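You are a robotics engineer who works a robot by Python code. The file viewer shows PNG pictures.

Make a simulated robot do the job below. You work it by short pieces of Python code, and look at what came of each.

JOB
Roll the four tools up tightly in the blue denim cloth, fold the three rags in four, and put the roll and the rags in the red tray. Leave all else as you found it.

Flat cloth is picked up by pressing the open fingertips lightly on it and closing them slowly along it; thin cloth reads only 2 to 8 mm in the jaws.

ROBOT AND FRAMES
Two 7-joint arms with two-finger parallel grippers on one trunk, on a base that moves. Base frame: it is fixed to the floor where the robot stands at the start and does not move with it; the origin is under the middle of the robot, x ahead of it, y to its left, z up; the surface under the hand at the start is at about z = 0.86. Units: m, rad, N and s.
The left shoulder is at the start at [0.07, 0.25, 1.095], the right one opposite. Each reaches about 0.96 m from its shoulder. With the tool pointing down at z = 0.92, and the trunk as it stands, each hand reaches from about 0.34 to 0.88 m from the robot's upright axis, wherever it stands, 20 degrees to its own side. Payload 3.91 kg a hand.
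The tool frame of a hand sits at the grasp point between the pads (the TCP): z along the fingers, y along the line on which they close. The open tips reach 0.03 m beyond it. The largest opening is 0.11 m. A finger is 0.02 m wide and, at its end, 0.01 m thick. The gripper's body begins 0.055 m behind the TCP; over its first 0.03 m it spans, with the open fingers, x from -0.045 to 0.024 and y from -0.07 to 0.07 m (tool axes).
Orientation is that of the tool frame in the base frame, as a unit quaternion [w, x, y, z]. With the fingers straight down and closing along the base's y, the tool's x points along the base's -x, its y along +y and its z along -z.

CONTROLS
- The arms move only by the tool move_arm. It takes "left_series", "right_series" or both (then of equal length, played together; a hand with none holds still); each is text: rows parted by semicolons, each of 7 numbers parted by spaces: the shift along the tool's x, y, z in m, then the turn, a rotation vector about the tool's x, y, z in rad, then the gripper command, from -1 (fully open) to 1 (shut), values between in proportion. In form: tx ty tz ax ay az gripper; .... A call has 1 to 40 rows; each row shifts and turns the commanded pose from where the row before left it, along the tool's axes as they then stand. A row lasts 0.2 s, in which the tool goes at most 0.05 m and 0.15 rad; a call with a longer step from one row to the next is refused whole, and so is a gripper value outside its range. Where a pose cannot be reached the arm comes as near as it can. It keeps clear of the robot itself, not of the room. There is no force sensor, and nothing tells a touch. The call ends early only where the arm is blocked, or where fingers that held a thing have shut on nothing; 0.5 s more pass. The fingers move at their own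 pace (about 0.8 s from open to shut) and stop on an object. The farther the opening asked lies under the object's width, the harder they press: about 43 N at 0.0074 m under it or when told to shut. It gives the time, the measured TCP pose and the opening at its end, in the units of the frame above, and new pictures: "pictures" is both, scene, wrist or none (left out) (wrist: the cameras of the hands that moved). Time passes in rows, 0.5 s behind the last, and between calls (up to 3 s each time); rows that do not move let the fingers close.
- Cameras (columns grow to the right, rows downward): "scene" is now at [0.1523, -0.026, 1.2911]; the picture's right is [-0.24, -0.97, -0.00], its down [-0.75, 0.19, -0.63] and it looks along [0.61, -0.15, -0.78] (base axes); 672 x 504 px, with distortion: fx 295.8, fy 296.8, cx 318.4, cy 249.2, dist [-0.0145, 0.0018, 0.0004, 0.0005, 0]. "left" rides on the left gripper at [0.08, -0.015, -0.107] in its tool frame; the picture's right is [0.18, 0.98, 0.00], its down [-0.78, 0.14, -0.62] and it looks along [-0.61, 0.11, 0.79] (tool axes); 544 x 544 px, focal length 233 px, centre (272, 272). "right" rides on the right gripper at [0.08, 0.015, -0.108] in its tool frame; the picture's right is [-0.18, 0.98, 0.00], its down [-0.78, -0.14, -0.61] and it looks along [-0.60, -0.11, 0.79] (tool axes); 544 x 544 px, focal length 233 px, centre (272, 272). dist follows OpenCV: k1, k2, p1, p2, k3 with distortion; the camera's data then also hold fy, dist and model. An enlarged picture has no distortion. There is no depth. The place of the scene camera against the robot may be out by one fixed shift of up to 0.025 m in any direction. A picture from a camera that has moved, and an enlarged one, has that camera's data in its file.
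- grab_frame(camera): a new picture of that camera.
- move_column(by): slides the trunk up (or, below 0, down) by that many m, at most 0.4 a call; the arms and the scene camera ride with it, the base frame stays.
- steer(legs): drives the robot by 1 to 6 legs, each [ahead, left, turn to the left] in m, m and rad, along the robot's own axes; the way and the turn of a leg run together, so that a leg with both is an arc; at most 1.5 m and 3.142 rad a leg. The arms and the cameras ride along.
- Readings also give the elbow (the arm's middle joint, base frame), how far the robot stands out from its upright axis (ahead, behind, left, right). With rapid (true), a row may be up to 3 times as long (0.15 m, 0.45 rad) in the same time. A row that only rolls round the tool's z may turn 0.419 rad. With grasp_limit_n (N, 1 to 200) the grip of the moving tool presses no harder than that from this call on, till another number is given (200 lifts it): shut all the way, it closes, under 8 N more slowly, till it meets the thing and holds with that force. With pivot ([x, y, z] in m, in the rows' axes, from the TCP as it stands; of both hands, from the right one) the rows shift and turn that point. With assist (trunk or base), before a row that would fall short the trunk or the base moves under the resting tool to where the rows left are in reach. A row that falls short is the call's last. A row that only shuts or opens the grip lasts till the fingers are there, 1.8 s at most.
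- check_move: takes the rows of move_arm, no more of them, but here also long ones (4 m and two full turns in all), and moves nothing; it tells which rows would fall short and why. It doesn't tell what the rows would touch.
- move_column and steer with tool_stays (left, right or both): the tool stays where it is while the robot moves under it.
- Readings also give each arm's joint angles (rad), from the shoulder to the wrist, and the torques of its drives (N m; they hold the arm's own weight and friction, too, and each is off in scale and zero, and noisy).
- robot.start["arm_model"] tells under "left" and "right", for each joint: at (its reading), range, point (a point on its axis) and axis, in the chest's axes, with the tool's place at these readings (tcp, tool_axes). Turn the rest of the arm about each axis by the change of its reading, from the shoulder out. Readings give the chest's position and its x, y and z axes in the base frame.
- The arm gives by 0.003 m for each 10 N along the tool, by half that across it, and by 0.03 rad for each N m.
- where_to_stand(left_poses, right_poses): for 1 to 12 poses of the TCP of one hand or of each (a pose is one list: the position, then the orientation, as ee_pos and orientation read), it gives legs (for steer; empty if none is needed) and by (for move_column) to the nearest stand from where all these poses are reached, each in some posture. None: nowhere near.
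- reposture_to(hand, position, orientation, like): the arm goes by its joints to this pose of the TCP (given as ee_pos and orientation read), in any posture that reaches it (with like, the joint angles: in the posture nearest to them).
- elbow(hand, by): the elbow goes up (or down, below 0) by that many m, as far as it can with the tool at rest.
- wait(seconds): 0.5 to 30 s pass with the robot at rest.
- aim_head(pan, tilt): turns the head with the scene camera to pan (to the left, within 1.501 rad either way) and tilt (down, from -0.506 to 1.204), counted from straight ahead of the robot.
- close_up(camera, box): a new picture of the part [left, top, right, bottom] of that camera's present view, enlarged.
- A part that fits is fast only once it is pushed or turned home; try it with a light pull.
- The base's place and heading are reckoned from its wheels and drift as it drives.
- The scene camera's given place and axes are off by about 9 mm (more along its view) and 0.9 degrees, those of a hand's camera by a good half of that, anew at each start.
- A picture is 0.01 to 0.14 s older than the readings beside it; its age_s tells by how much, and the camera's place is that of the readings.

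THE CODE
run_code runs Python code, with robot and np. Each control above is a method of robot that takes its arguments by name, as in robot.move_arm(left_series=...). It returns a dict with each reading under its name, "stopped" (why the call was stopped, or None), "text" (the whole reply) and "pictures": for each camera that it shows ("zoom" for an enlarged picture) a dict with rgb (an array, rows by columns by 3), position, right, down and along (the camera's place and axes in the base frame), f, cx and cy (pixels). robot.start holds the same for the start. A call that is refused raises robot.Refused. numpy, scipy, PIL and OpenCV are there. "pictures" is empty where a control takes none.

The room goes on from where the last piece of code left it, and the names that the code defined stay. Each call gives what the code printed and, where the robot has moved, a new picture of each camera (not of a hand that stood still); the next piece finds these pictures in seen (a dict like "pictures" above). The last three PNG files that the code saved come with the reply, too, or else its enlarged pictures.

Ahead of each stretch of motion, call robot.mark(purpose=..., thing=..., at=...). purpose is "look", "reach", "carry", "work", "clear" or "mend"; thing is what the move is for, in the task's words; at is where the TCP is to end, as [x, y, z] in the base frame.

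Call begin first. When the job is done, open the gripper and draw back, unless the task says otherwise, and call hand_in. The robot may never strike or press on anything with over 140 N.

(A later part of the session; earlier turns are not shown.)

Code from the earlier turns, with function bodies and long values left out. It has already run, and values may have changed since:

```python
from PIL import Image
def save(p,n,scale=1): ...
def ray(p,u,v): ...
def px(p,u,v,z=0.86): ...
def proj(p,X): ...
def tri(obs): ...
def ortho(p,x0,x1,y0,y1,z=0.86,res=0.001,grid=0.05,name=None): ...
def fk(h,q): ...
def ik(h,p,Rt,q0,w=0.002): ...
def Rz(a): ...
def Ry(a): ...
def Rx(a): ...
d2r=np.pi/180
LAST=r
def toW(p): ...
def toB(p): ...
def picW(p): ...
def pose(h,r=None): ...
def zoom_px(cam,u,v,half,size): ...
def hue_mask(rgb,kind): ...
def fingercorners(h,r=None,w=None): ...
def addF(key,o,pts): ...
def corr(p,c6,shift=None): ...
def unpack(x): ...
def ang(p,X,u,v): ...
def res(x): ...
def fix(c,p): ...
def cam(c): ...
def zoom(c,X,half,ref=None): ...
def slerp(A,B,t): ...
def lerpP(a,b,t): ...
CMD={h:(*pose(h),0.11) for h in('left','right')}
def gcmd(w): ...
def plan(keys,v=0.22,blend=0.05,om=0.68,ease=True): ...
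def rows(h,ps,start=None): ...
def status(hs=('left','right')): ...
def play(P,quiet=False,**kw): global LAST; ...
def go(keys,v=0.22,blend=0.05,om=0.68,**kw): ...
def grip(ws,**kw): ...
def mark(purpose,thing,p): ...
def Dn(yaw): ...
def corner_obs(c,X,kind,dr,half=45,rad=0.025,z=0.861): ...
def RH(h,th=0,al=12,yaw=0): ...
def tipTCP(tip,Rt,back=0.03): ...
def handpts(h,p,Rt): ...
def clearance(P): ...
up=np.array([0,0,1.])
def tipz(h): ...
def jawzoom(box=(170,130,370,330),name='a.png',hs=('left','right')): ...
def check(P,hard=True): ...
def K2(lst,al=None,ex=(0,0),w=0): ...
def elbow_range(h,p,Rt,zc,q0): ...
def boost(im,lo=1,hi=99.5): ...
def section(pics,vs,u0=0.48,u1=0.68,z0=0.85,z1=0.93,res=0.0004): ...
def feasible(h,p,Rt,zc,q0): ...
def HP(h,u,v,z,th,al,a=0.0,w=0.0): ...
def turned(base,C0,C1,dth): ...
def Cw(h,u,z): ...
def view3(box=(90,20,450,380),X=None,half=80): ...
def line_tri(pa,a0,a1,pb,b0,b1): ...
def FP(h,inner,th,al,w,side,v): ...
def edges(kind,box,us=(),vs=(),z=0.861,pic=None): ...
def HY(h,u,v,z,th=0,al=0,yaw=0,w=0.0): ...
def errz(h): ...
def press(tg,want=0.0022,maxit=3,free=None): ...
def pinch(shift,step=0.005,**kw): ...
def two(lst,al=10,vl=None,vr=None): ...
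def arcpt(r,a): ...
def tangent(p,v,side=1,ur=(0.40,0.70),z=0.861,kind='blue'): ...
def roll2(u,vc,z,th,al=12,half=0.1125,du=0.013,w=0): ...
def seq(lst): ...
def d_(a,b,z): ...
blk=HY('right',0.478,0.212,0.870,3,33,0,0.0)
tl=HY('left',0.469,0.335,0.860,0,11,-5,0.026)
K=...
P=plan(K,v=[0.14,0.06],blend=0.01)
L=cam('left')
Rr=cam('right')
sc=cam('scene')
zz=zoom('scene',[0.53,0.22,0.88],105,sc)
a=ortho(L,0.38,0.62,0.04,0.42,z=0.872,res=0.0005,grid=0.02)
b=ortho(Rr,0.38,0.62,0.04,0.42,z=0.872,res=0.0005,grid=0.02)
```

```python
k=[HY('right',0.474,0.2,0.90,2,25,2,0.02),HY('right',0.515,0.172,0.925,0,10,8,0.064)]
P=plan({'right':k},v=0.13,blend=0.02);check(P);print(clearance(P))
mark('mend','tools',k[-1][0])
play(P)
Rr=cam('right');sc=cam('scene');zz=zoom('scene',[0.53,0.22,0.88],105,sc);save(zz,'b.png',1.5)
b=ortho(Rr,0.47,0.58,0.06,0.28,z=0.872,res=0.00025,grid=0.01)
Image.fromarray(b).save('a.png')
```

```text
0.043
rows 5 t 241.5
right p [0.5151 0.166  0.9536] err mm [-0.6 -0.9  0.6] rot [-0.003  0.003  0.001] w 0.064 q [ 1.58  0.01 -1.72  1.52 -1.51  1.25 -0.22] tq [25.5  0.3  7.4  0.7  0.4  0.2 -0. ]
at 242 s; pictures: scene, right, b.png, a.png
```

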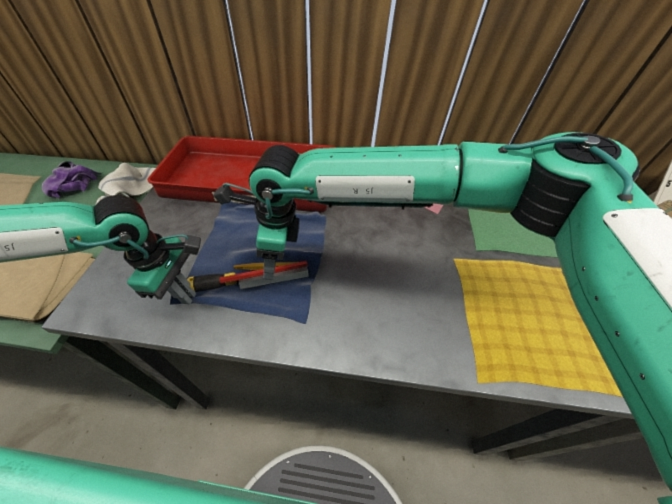

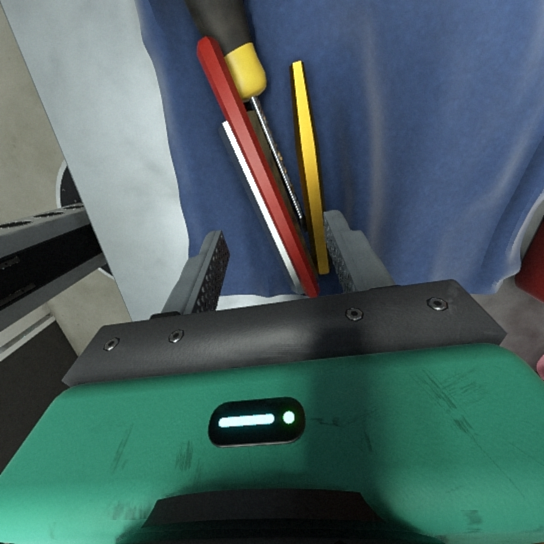

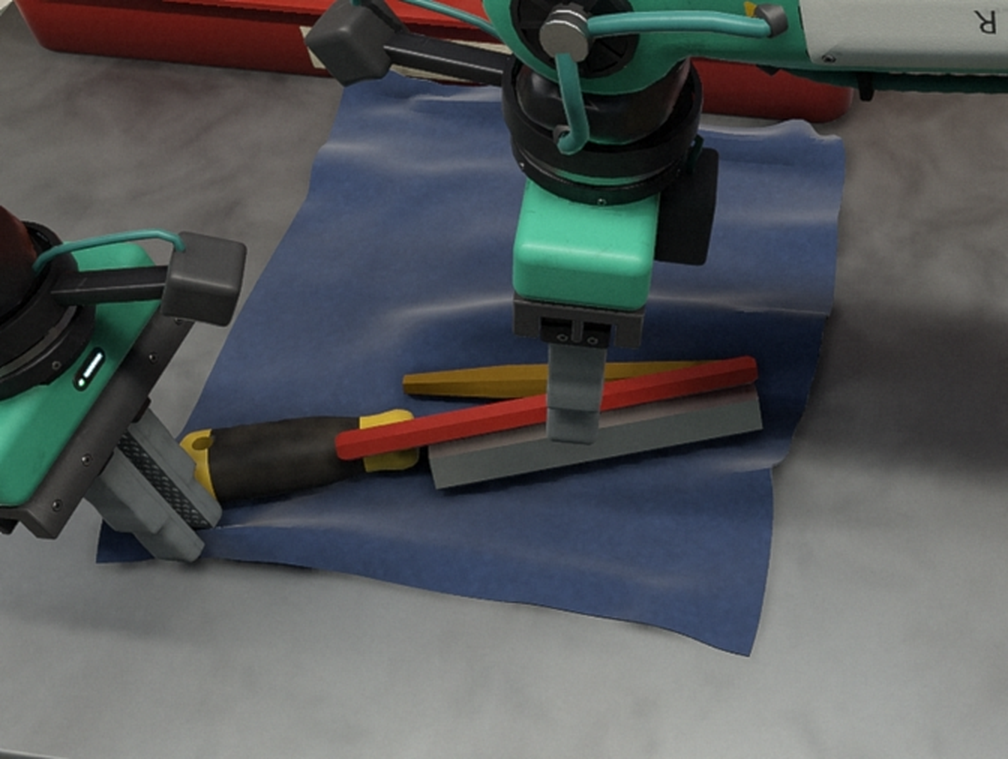

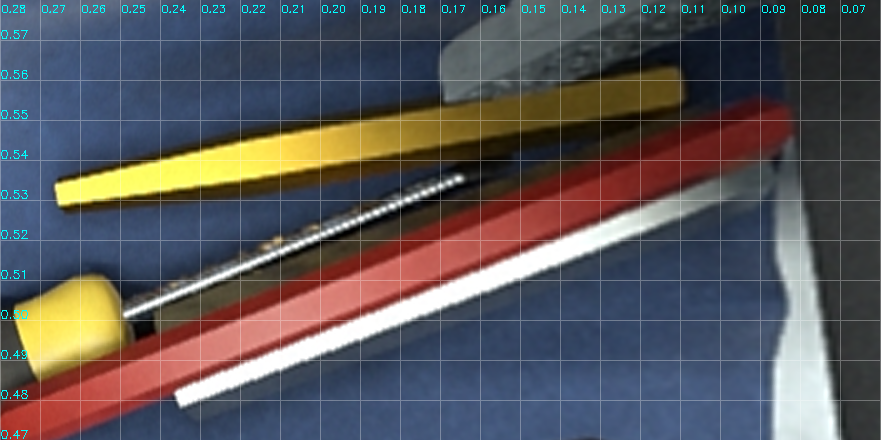

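```python
o=[]
for i in range(3):
    Rr=cam('right');o.append(ortho(Rr,0.46,0.58,0.06,0.30,z=0.872,res=0.0004,grid=0.01))
    t=robot.grab_frame(camera='scene');print(t.get('time_s'))
Image.fromarray(np.vstack(o)).save('a.png')
L=cam('left');save(L,'l.png',1.4)
```

```text
None
None
None
at 242 s; pictures: a.png, l.png
```

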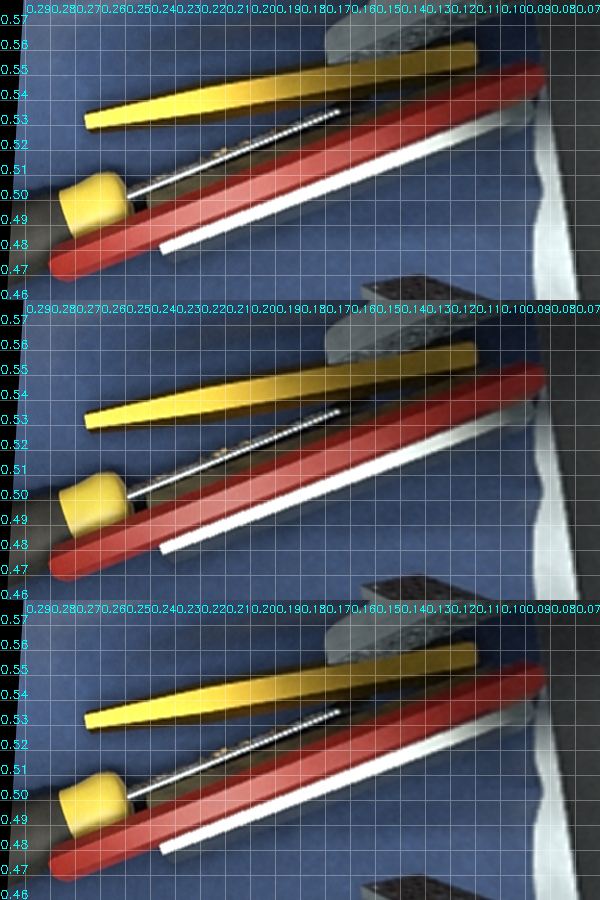

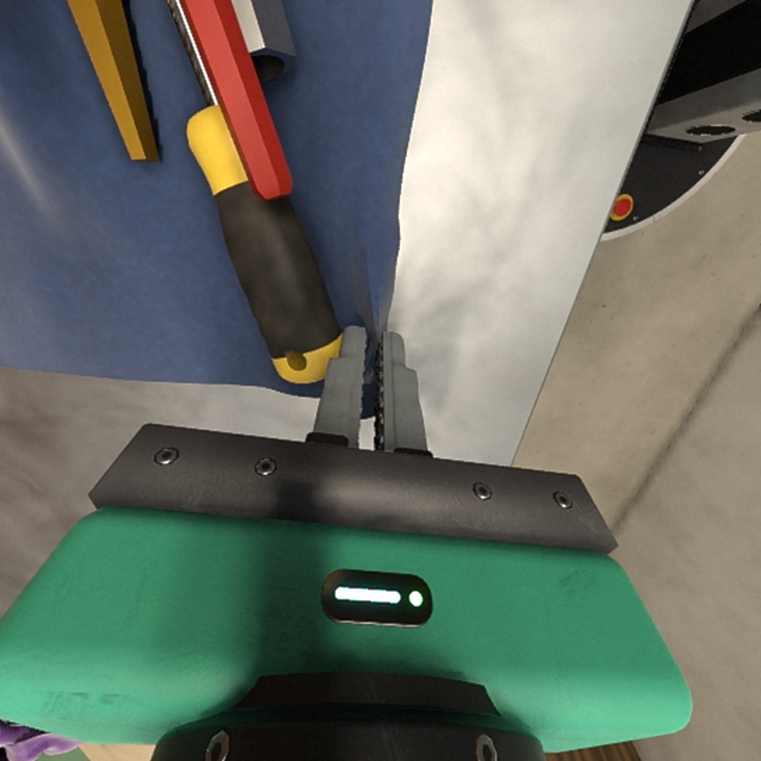

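```python
n=np.array([np.cos(22*d2r),np.sin(22*d2r)]);c0=np.array([0.518,0.165])+[0.001,0.0]
def G(off,z,w,c=c0,yaw=22):
    nn=np.array([np.cos(yaw*d2r),np.sin(yaw*d2r)]);p=c+nn*off;return HY('right',p[0],p[1],z,0,6,yaw,w)
k=[G(0.012,0.895,0.066),G(0.012,0.8655,0.066),G(0.008,0.8655,0.046)]
P=plan({'right':k},v=[0.12,0.07,0.03],blend=[0.01,0]);check(P);print(clearance(P))
mark('mend','tools',k[-1][0])
play(P,quiet=True,grasp_limit_n=14)
grip({'right':0})
Rr=cam('right');Image.fromarray(ortho(Rr,0.46,0.58,0.10,0.32,z=0.872,res=0.00025,grid=0.01)).save('a.png')
```

```text
0.039
rows 1 t 249.2
right p [0.5269 0.1643 0.8935] err mm [-0.7 -0.8 -0.3] rot [ 0.    -0.006 -0.003] w 0.0494 q [ 1.51 -0.04 -1.79  1.42 -1.56  1.25 -0.5 ] tq [24.6 -1.2  7.2  2.4  0.9  0.3 -0.2]
at 249 s; pictures: scene, right, a.png
```

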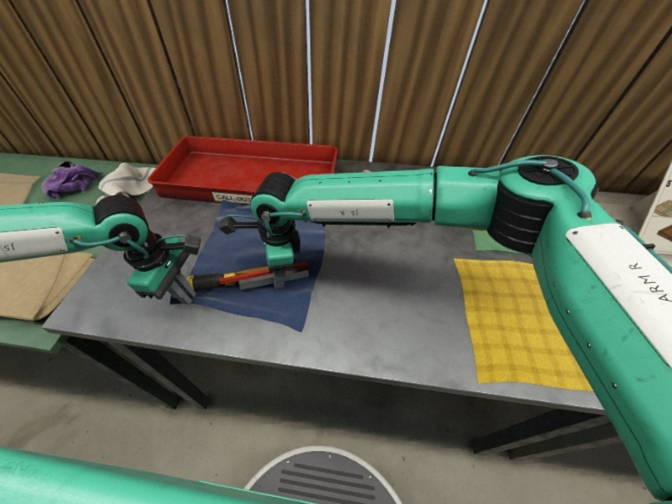

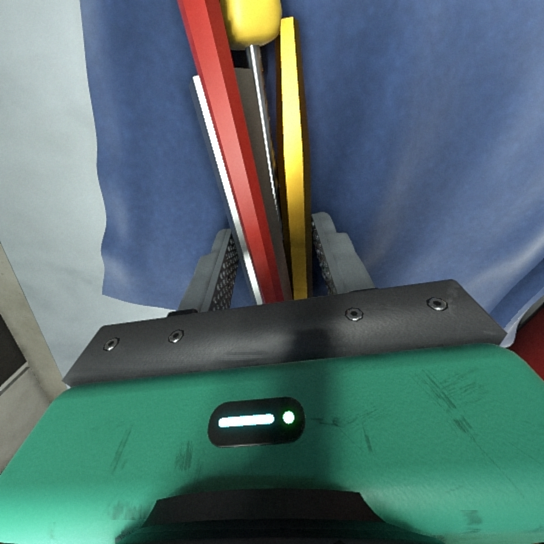

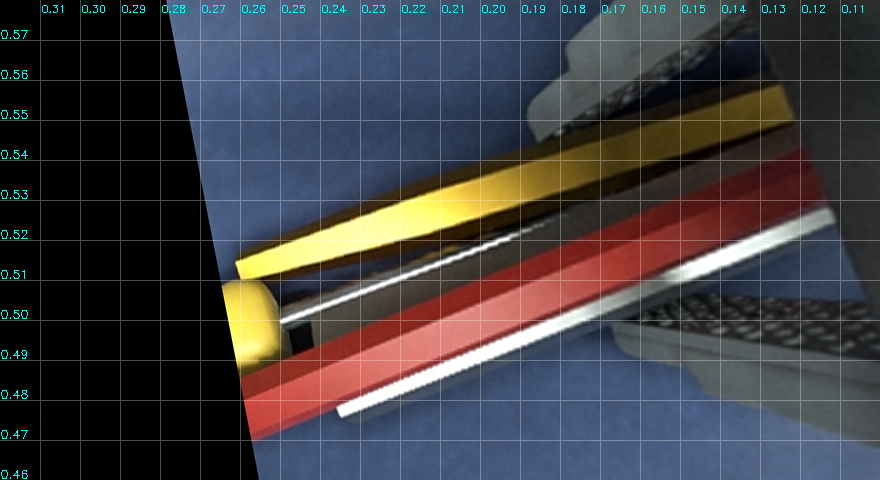

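```python
k=[G(0.008,0.8715,0),HY('right',0.526,0.1645,0.8715,0,6,-1,0),HY('right',0.526,0.1645,0.866,0,6,-1,0)]
P=plan({'right':k},v=0.03,om=0.25,blend=0.002);check(P);print(clearance(P))
mark('mend','tools',k[-1][0])
play(P)
L=cam('left');Rr=cam('right')
sc=cam('scene');zz=zoom('scene',[0.53,0.22,0.88],105,sc);save(zz,'b.png',1.5)
a=ortho(L,0.38,0.62,0.04,0.42,z=0.872,res=0.0005,grid=0.02)
b=ortho(Rr,0.38,0.62,0.04,0.42,z=0.872,res=0.0005,grid=0.02)
Image.fromarray(np.hstack([a,b])).save('a.png')
```

```text
0.039
rows 11 t 254.3
right p [0.5247 0.1606 0.895 ] err mm [-1.3 -0.8  0.7] rot [-0.003 -0.001  0.002] w 0.0477 q [ 1.52 -0.02 -1.8   1.46 -1.59  1.24 -0.07] tq [23.9  0.7  6.6  1.3  0.4  0.5 -0. ]
at 255 s; pictures: scene, right, b.png, a.png
```

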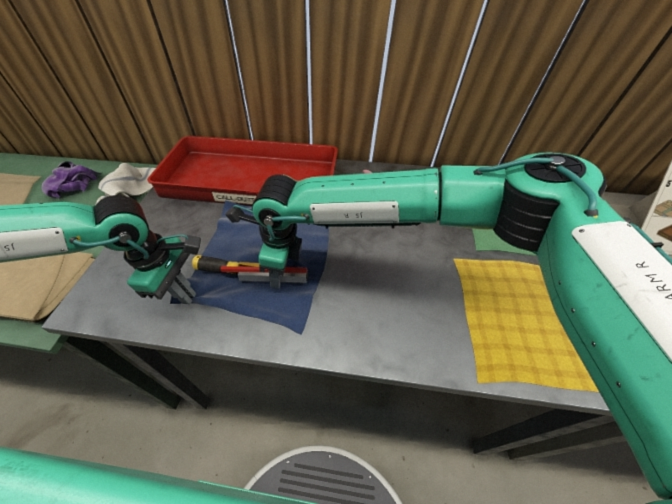

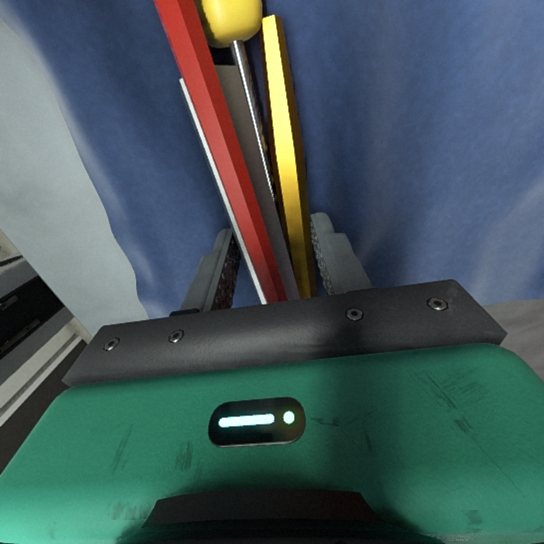

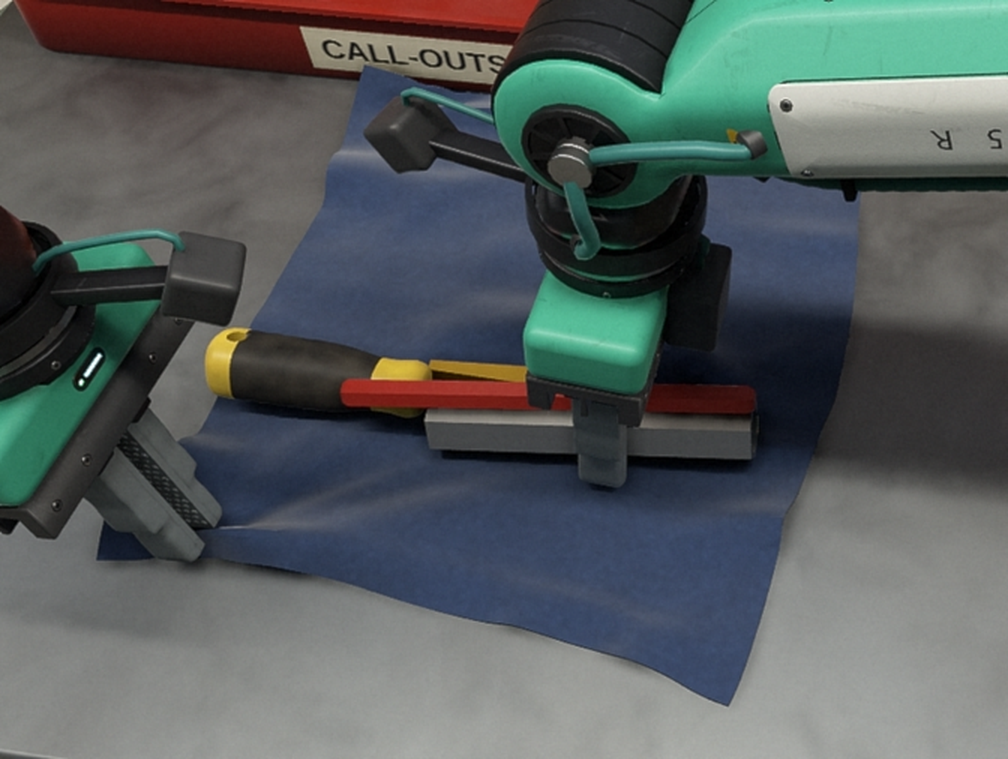

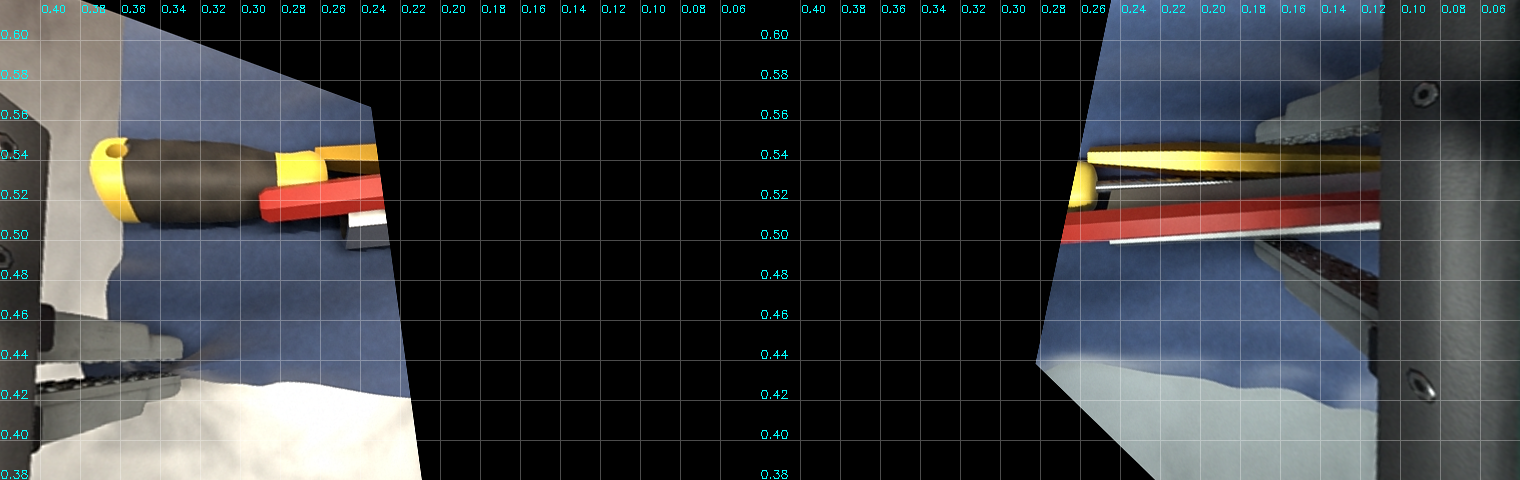

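```python
k=[HY('right',0.526,0.1645,0.884,0,6,-1,0),HY('right',0.530,0.148,0.884,0,6,-10,0)]
P=plan({'right':k},v=0.05,om=0.3,blend=0.004);check(P);print(clearance(P))
mark('mend','tools',k[-1][0])
play(P,grasp_limit_n=20)
L=cam('left');Rr=cam('right')
sc=cam('scene');zz=zoom('scene',[0.53,0.22,0.88],105,sc);save(zz,'b.png',1.5)
a=ortho(zz,0.37,0.66,0.03,0.42,z=0.862,res=0.0004,grid=0.02,name='a.png')
```

```text
0.063
rows 6 t 259.8
right p [0.5286 0.1437 0.9134] err mm [-0.8 -1.2  1.1] rot [ 0.     0.001 -0.004] w 0.0236 q [ 1.55  0.02 -1.78  1.51 -1.59  1.25  0.1 ] tq [24.6  0.4  6.7  0.5  0.1  0.3 -0. ]
at 260 s; pictures: scene, right, b.png, a.png
```

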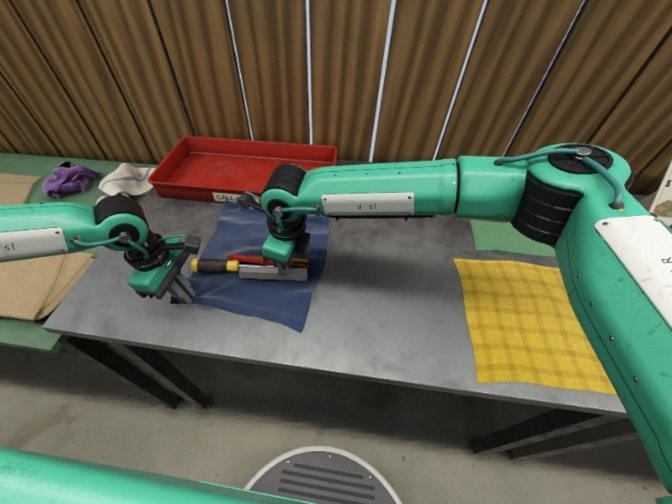

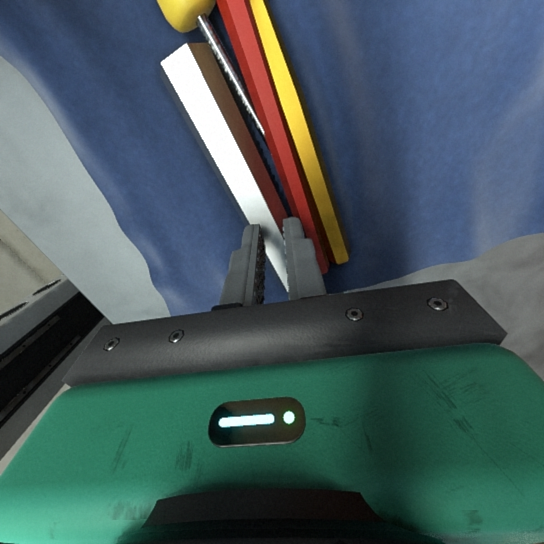

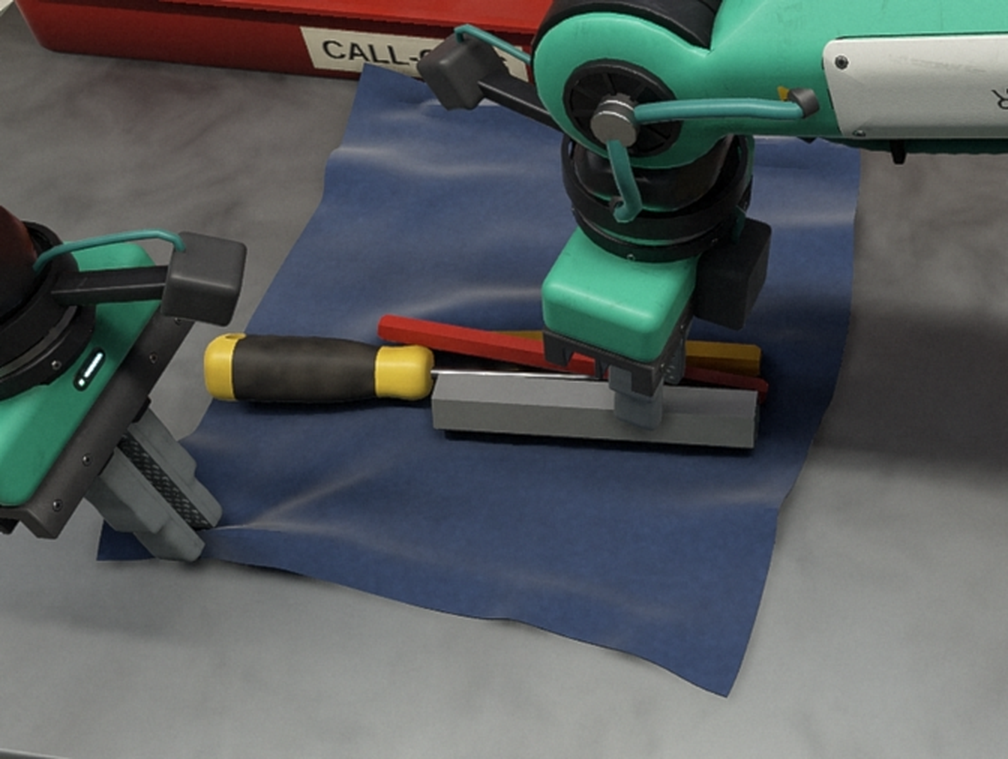

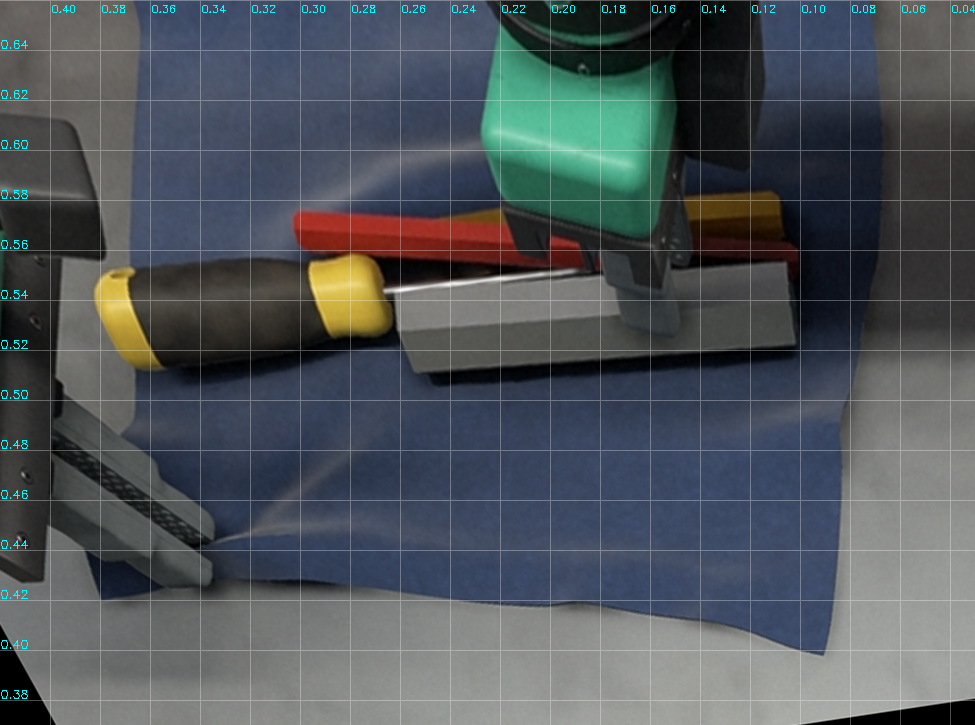

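```python
print(LAST['right_width'])
CMD['right']=(CMD['right'][0],CMD['right'][1],0.012)
k=[HY('right',0.528,0.148,0.91,5,6,-7,0.02),HY('right',0.503,0.16,0.905,30,5,4,0.042)]
P=plan({'right':k},v=0.12,blend=0.015);check(P);print(clearance(P))
mark('mend','tools',k[-1][0])
play(P,grasp_limit_n=200)
L=cam('left');Rr=cam('right')
sc=cam('scene');zz=zoom('scene',[0.53,0.22,0.88],105,sc);save(zz,'b.png',1.5)
a=ortho(L,0.47,0.59,0.2,0.40,z=0.875,res=0.0003,grid=0.01)
b=ortho(Rr,0.47,0.59,0.06,0.30,z=0.875,res=0.0003,grid=0.01)
Image.fromarray(np.hstack([a,b])).save('a.png')
```

```text
0.0236
0.02
rows 6 t 262.5
right p [0.487  0.1551 0.9299] err mm [-1.2 -1.3  0.5] rot [ 0.001 -0.003  0.004] w 0.042 q [ 1.7  -0.06 -1.95  1.83 -2.11  1.24  0.4 ] tq [22.4  1.8  7.4  0.3 -0.2  0.4  0. ]
at 263 s; pictures: scene, right, b.png, a.png
```

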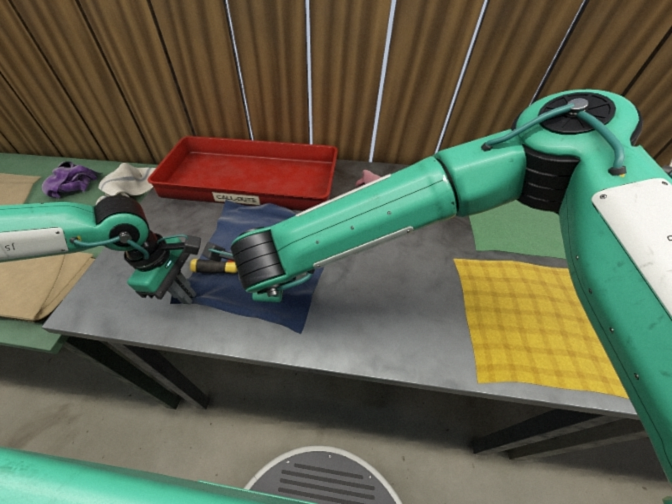

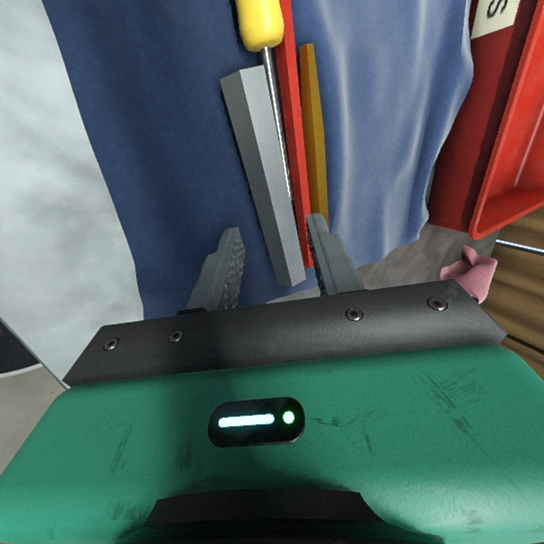

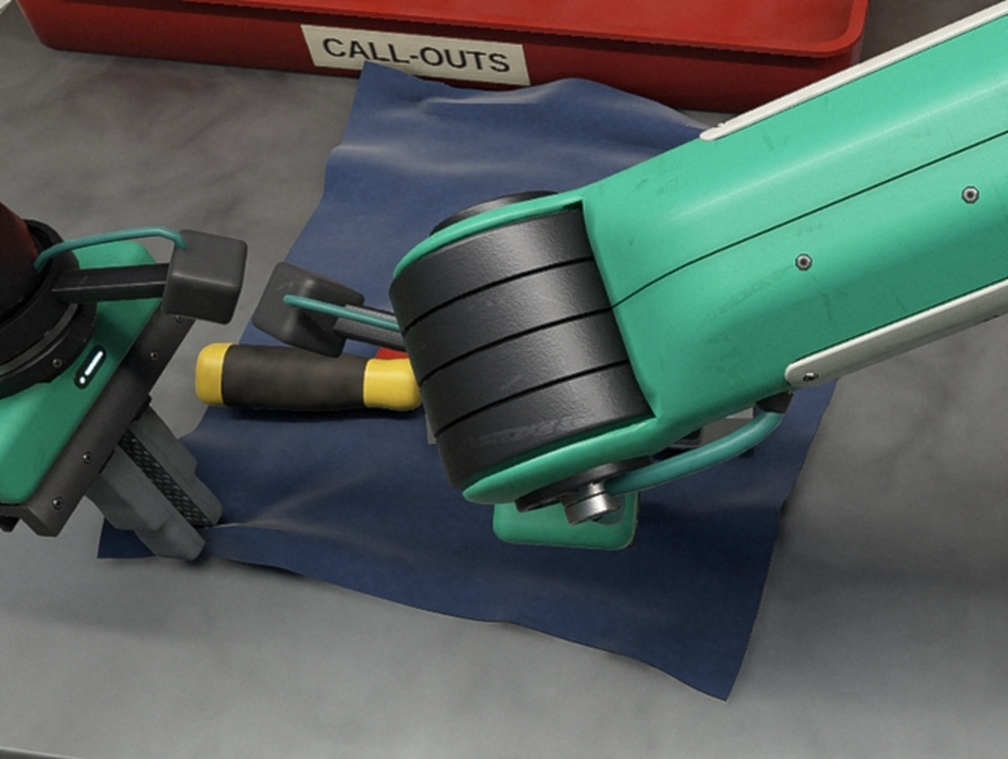

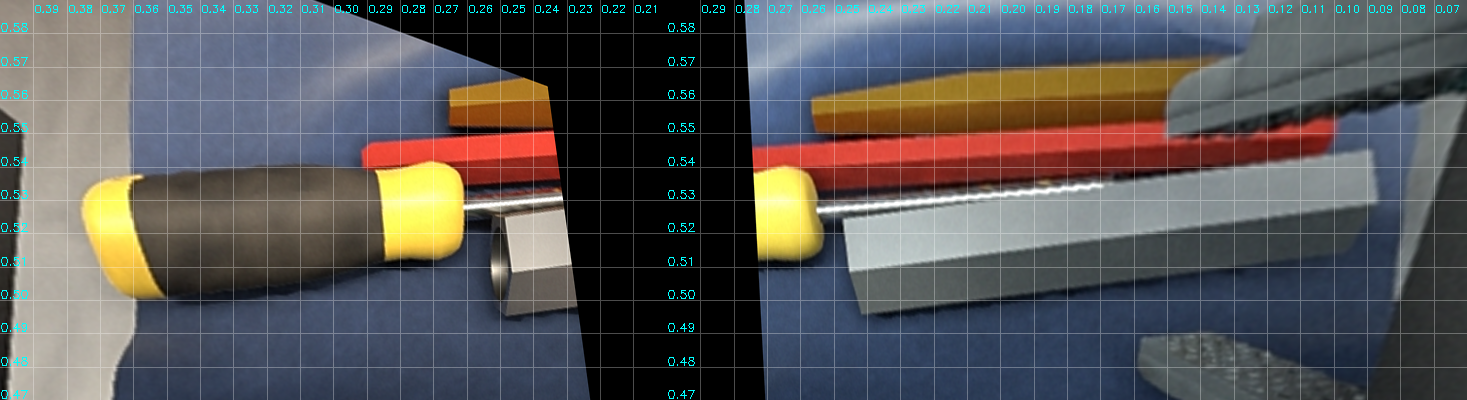

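```python
C=np.array([0.5215,0.168,0.875]);Rs=RH('right',30,0,7.4)
def SP(d,w,C=C,yaw=7.4):
    Rt=RH('right',30,0,yaw);p=C+Rt[:,2]*d;return HY('right',p[0],p[1],p[2],30,0,yaw,w)
K={'right':[SP(-0.02,0.035),SP(-0.001,0.034)],'left':[HY('left',0.438,0.34,0.867,0,17,-3),HY('left',0.438,0.34,0.867,0,19,-3)]}
P=plan(K,v=[0.1,0.04],blend=0.005);check(P);print(clearance(P))
mark('mend','tools',K['right'][-1][0])
play(P,quiet=True)
play({'right':[SP(0.0005,0.026),SP(0.001,0.0)]})
Z=jawzoom(hs=('right',))
```

```text
0.018
rows 2 t 264.5
right p [0.5055 0.1651 0.9   ] err mm [-1.7 -1.   1.4] rot [0.003 0.002 0.002] w 0.0256 q [ 1.66 -0.12 -2.    1.71 -2.09  1.24  0.32] tq [21.5  0.9  5.8  1.2  0.2  0.4  0.1]
at 264 s; pictures: scene, right, left, a.png
```

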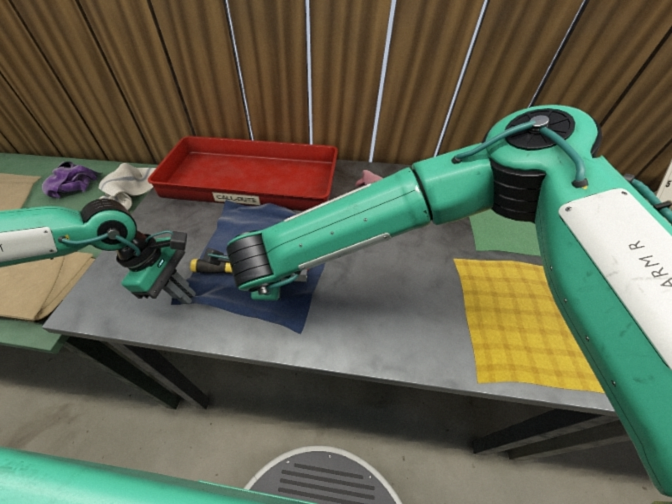

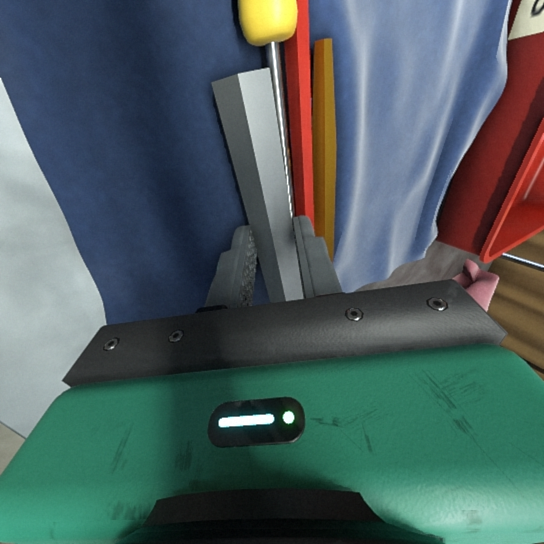

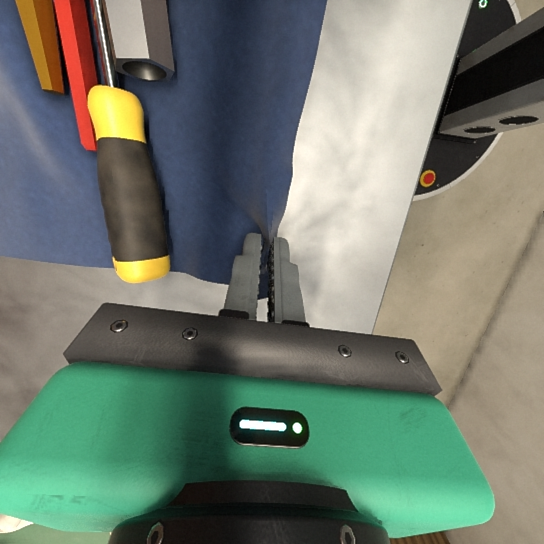

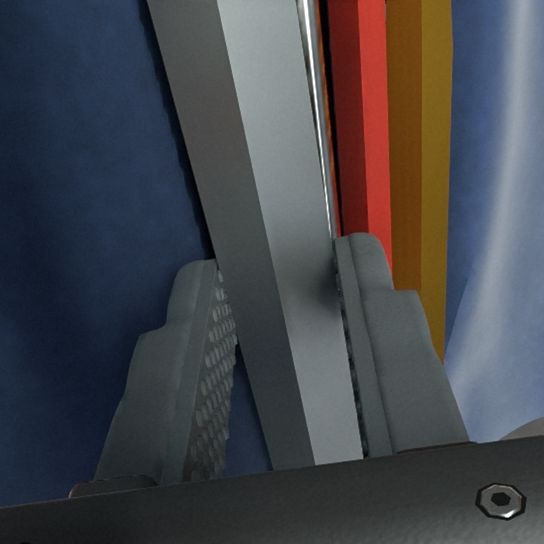

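```python
C2=np.array([0.5125,0.158,0.875])
CMD['left']=(CMD['left'][0],CMD['left'][1],0.006)
K={'right':[SP(0.001,0,C+[-0.005,0,0.012]),SP(0.001,0,C2+[-0.003,0,0.012],-1),SP(0.001,0,C2+[0,0,0.0005],-1)],
   'left':[HY('left',0.432,0.343,0.868,0,19,-3,0.006),HY('left',0.428,0.343,0.872,0,19,-3,0.024),HY('left',0.44,0.345,0.915,0,19,0,0.04)]}
P=plan(K,v=0.06,om=0.4,blend=0.004);check(P);print(clearance(P))
mark('mend','tools',K['right'][-1][0])
play(P)
CMD['right']=(CMD['right'][0],CMD['right'][1],0.025)
K={'right':[SP(-0.002,0.035,C2,-1),SP(-0.03,0.036,C2,-1),HY('right',0.52,0.105,0.925,0,12,0,0.07)],
   'left':[CMD['left'],HY('left',0.47,0.34,0.92,0,15,2,0.045),HY('left',0.521,0.325,0.915,0,8,5,0.05)]}
P=plan(K,v=[0.04,0.12,0.15],blend=[0,0.015]);check(P);print(clearance(P))
play(P)
L=cam('left');Rr=cam('right')
sc=cam('scene');zz=zoom('scene',[0.53,0.22,0.88],105,sc);save(zz,'b.png',1.5)
a=ortho(L,0.47,0.59,0.2,0.40,z=0.875,res=0.0003,grid=0.01)
b=ortho(Rr,0.47,0.59,0.05,0.25,z=0.875,res=0.0003,grid=0.01)
Image.fromarray(np.hstack([a,b])).save('a.png')
```

```text
0.028
rows 8 t 266.6
right p [0.4962 0.1575 0.9   ] err mm [-1.8 -0.7  0.9] rot [0.    0.    0.004] w 0.0256 q [ 1.67 -0.14 -1.99  1.72 -2.06  1.32  0.46] tq [23.1  2.3  6.3  0.7 -0.2  0.5 -0. ]
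left p [0.4392 0.3539 0.9484] err mm [-0.8 -0.8  0.5] rot [-0.002  0.003  0.003] w 0.0409 q [ 1.86  1.4  -2.08  2.15 -1.39  1.14 -0.91] tq [11.  -4.6  8.5 -1.5  0.  -0.4  0.2]
0.042
rows 8 t 268.7
right p [0.5183 0.0975 0.9527] err mm [-1.7 -1.2 -0.1] rot [ 0.005 -0.003  0.001] w 0.0695 q [ 1.6   0.2  -1.75  1.7  -1.55  1.18 -0.08] tq [24.9  1.1  8.2  0.8  0.4 -0.   0. ]
left p [0.5197 0.3286 0.9501] err mm [-0.9 -0.5  0.9] rot [-0.004 -0.002  0.002] w 0.0488 q [ 1.87  1.11 -2.09  1.98 -1.46  1.18 -0.68] tq [16.  -3.   8.7 -2.1 -0.2 -0.4  0.2]
at 269 s; pictures: scene, right, left, b.png, a.png
```

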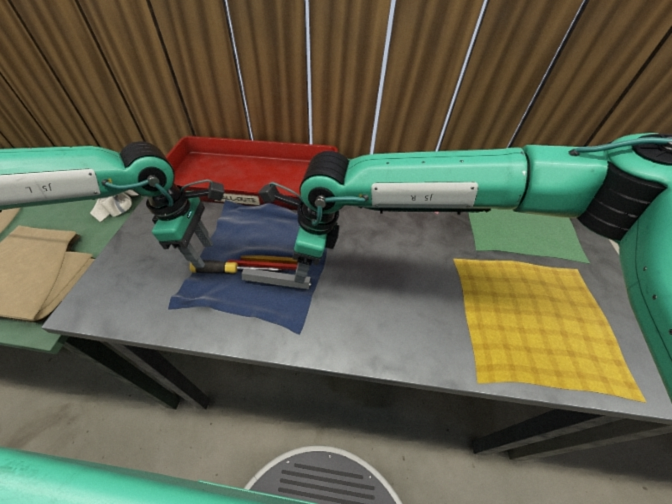

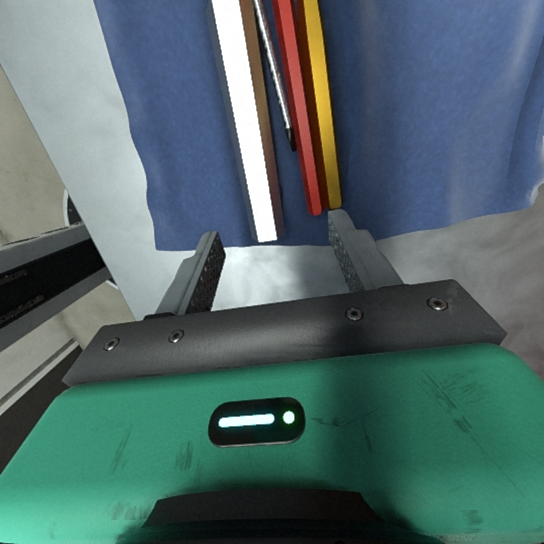

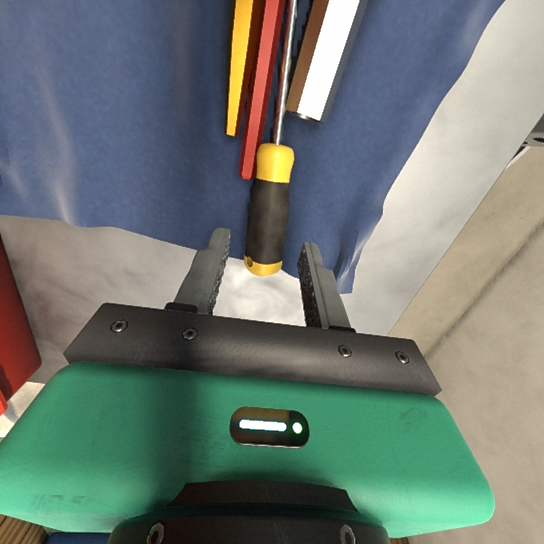

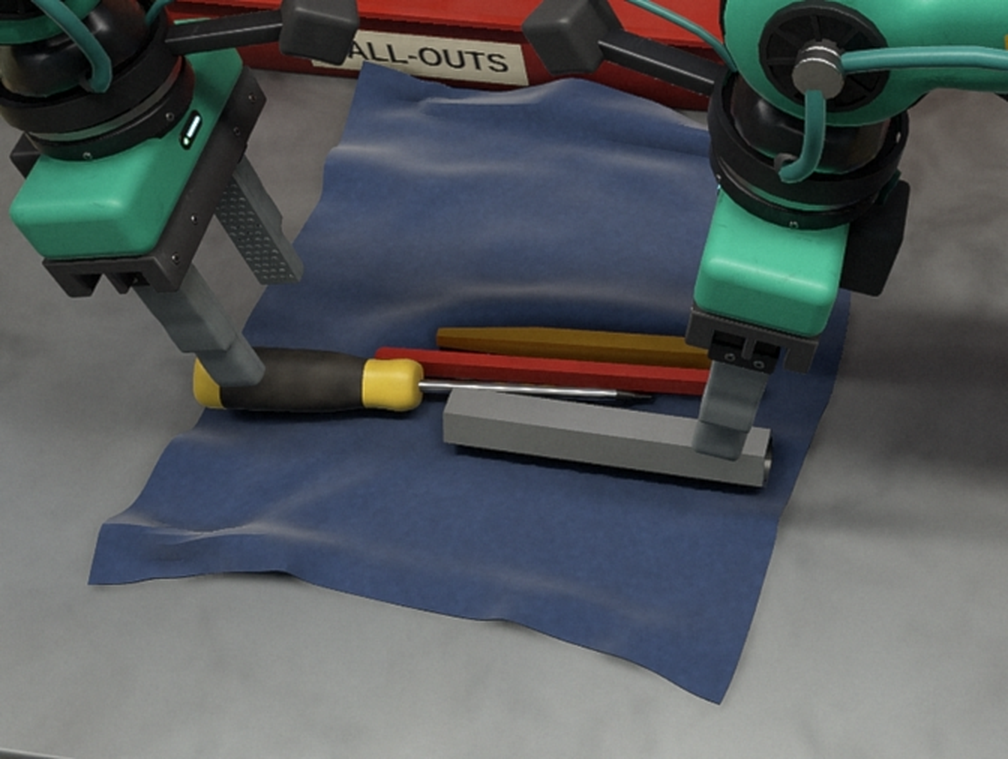

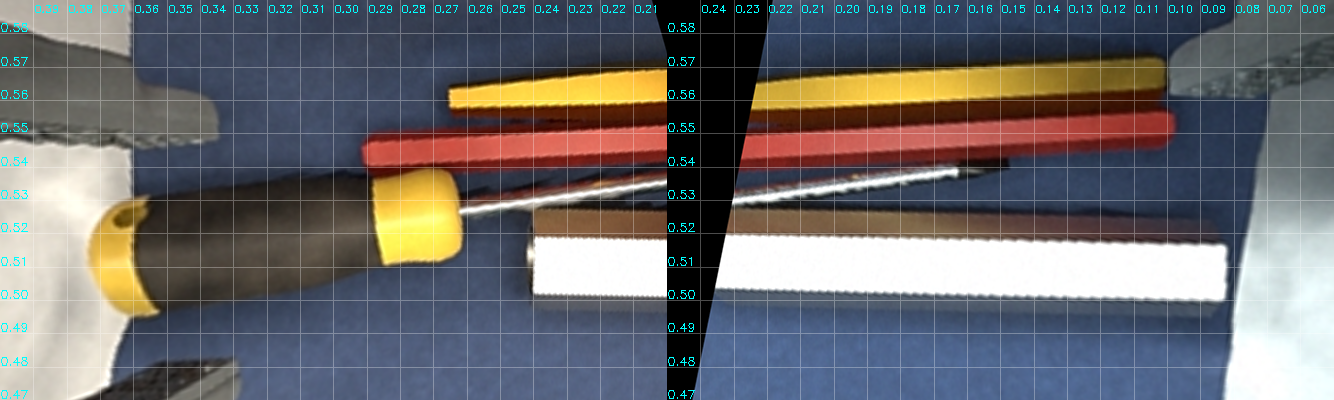

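```python
tl=HY('left',0.519,0.326,0.866,0,0,7.2,0.048)
mark('mend','tools',tl[0])
go({'left':[(tl[0]+0.02*up,tl[1],tl[2]),tl]},v=[0.12,0.07],blend=0.008,quiet=True)
grip({'left':0.0})
K={'left':[HY('left',0.518,0.332,0.905,0,0,7.2),HY('left',0.46,0.39,0.91,0,3,3),HY('left',0.425,0.43,0.905,0,5,0)],
   'right':[HY('right',0.525,0.11,0.93,0,12,0,0.05),HY('right',0.54,0.17,0.93,0,10,2,0.03),HY('right',0.544,0.278,0.895,0,3,2.5,0.026)]}
P=plan(K,v=0.16,blend=0.02);check(P);print(clearance(P))
play(P)
Rr=cam('right');sc=cam('scene');zz=zoom('scene',[0.53,0.22,0.88],105,sc);save(zz,'b.png',1.5)
b=ortho(Rr,0.49,0.59,0.18,0.36,z=0.868,res=0.0002,grid=0.01,name='a.png')
```

```text
rows 1 t 270.8
left p [0.5183 0.3246 0.9009] err mm [-0.7 -1.4  0.4] rot [0.    0.003 0.001] w 0.0331 q [ 1.82  1.01 -2.17  1.97 -1.6   1.16 -0.52] tq [17.  -2.6  8.4 -1.8 -0.3 -0.4  0.2]
0.053
rows 9 t 273.1
left p [0.4247 0.4319 0.9398] err mm [-0.3 -0.7  0.4] rot [0.001 0.002 0.003] w 0.0331 q [ 1.93  1.49 -2.13  2.15 -1.59  1.33 -0.92] tq [ 9.1 -6.1  8.4 -1.  -0.2 -0.3  0.2]
right p [0.5429 0.2761 0.9233] err mm [-1.2 -0.4 -0.2] rot [-0.002  0.005 -0.004] w 0.0266 q [ 1.53 -0.36 -1.77  0.99 -1.48  1.35 -0.27] tq [25.2 -0.1  5.8  0.6  0.2  0.2 -0. ]
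at 273 s; pictures: scene, right, left, b.png, a.png
```

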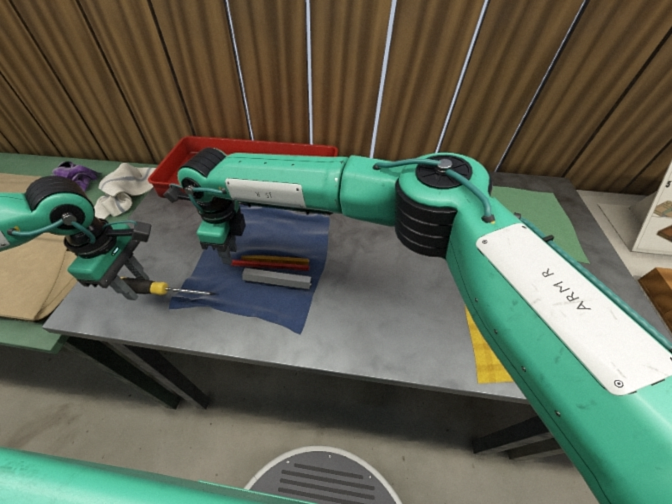

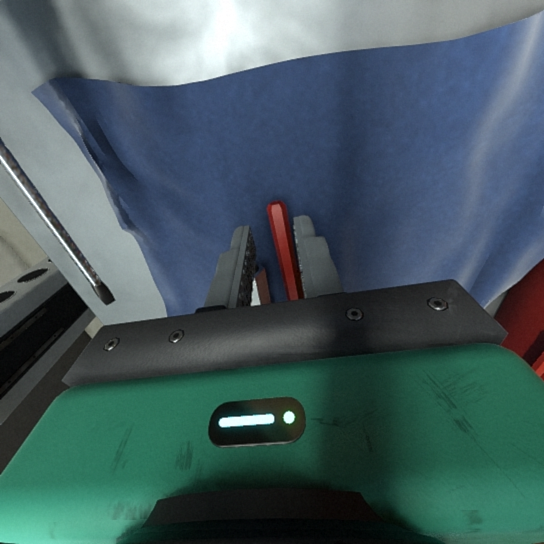

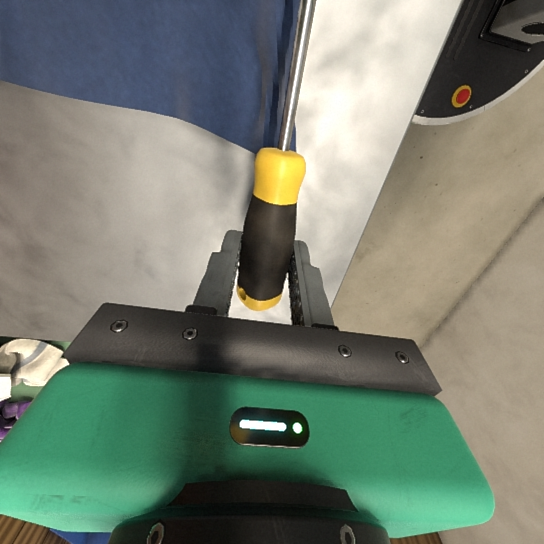

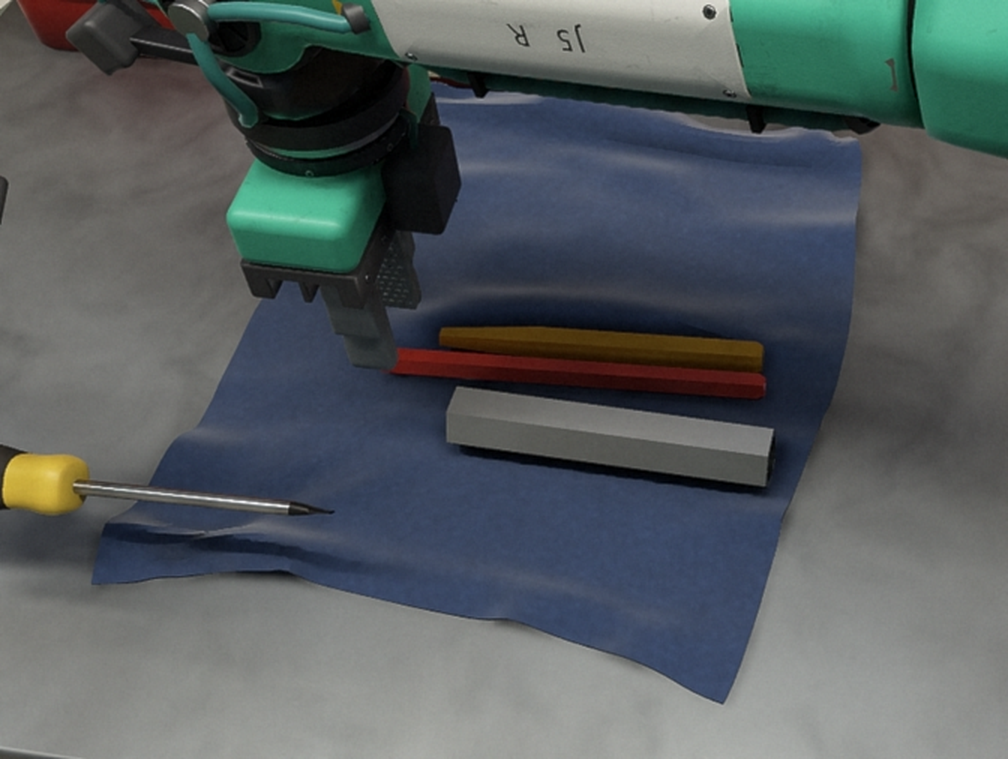

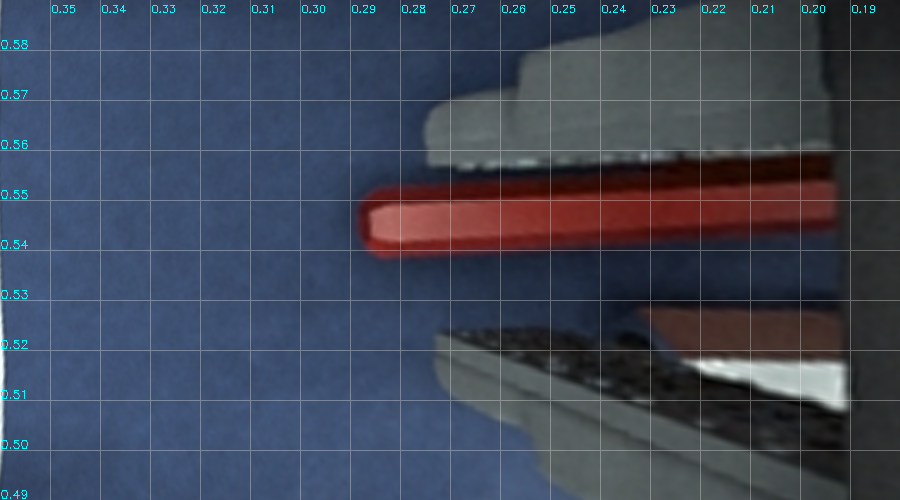

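```python
tr_=HY('right',0.5465,0.2795,0.8645,0,0,2.5,0.024)
mark('mend','tools',tr_[0])
go({'right':[tr_]},v=0.07,quiet=True)
grip({'right':0.0})
k=[HY('right',0.5445,0.2795,0.902,0,0,2.5),HY('right',0.514,0.269,0.902,0,0,-0.7),HY('right',0.513,0.2685,0.891,0,0,-0.7)]
P=plan({'right':k},v=[0.09,0.09,0.04],blend=[0.01,0.006]);check(P);print(clearance(P))
play(P)
Rr=cam('right');sc=cam('scene');zz=zoom('scene',[0.53,0.2,0.88],70,sc);save(zz,'b.png',1.5)
```

```text
rows 1 t 275.2
right p [0.5456 0.2785 0.8927] err mm [-0.9 -1.  -0.3] rot [0.001 0.001 0.002] w 0.0129 q [ 1.44 -0.4  -1.74  0.9  -1.6   1.4  -0.31] tq [25.2 -1.7  6.1  1.4  0.3  0.2  0. ]
0.049
rows 6 t 276.8
right p [0.5122 0.2675 0.9195] err mm [-0.8 -1.   0. ] rot [ 0.001 -0.002  0.002] w 0.0129 q [ 1.49 -0.33 -1.72  1.1  -1.59  1.43 -0.12] tq [24.6 -0.9  7.   1.2  0.2  0.3  0. ]
at 277 s; pictures: scene, right, b.png
```

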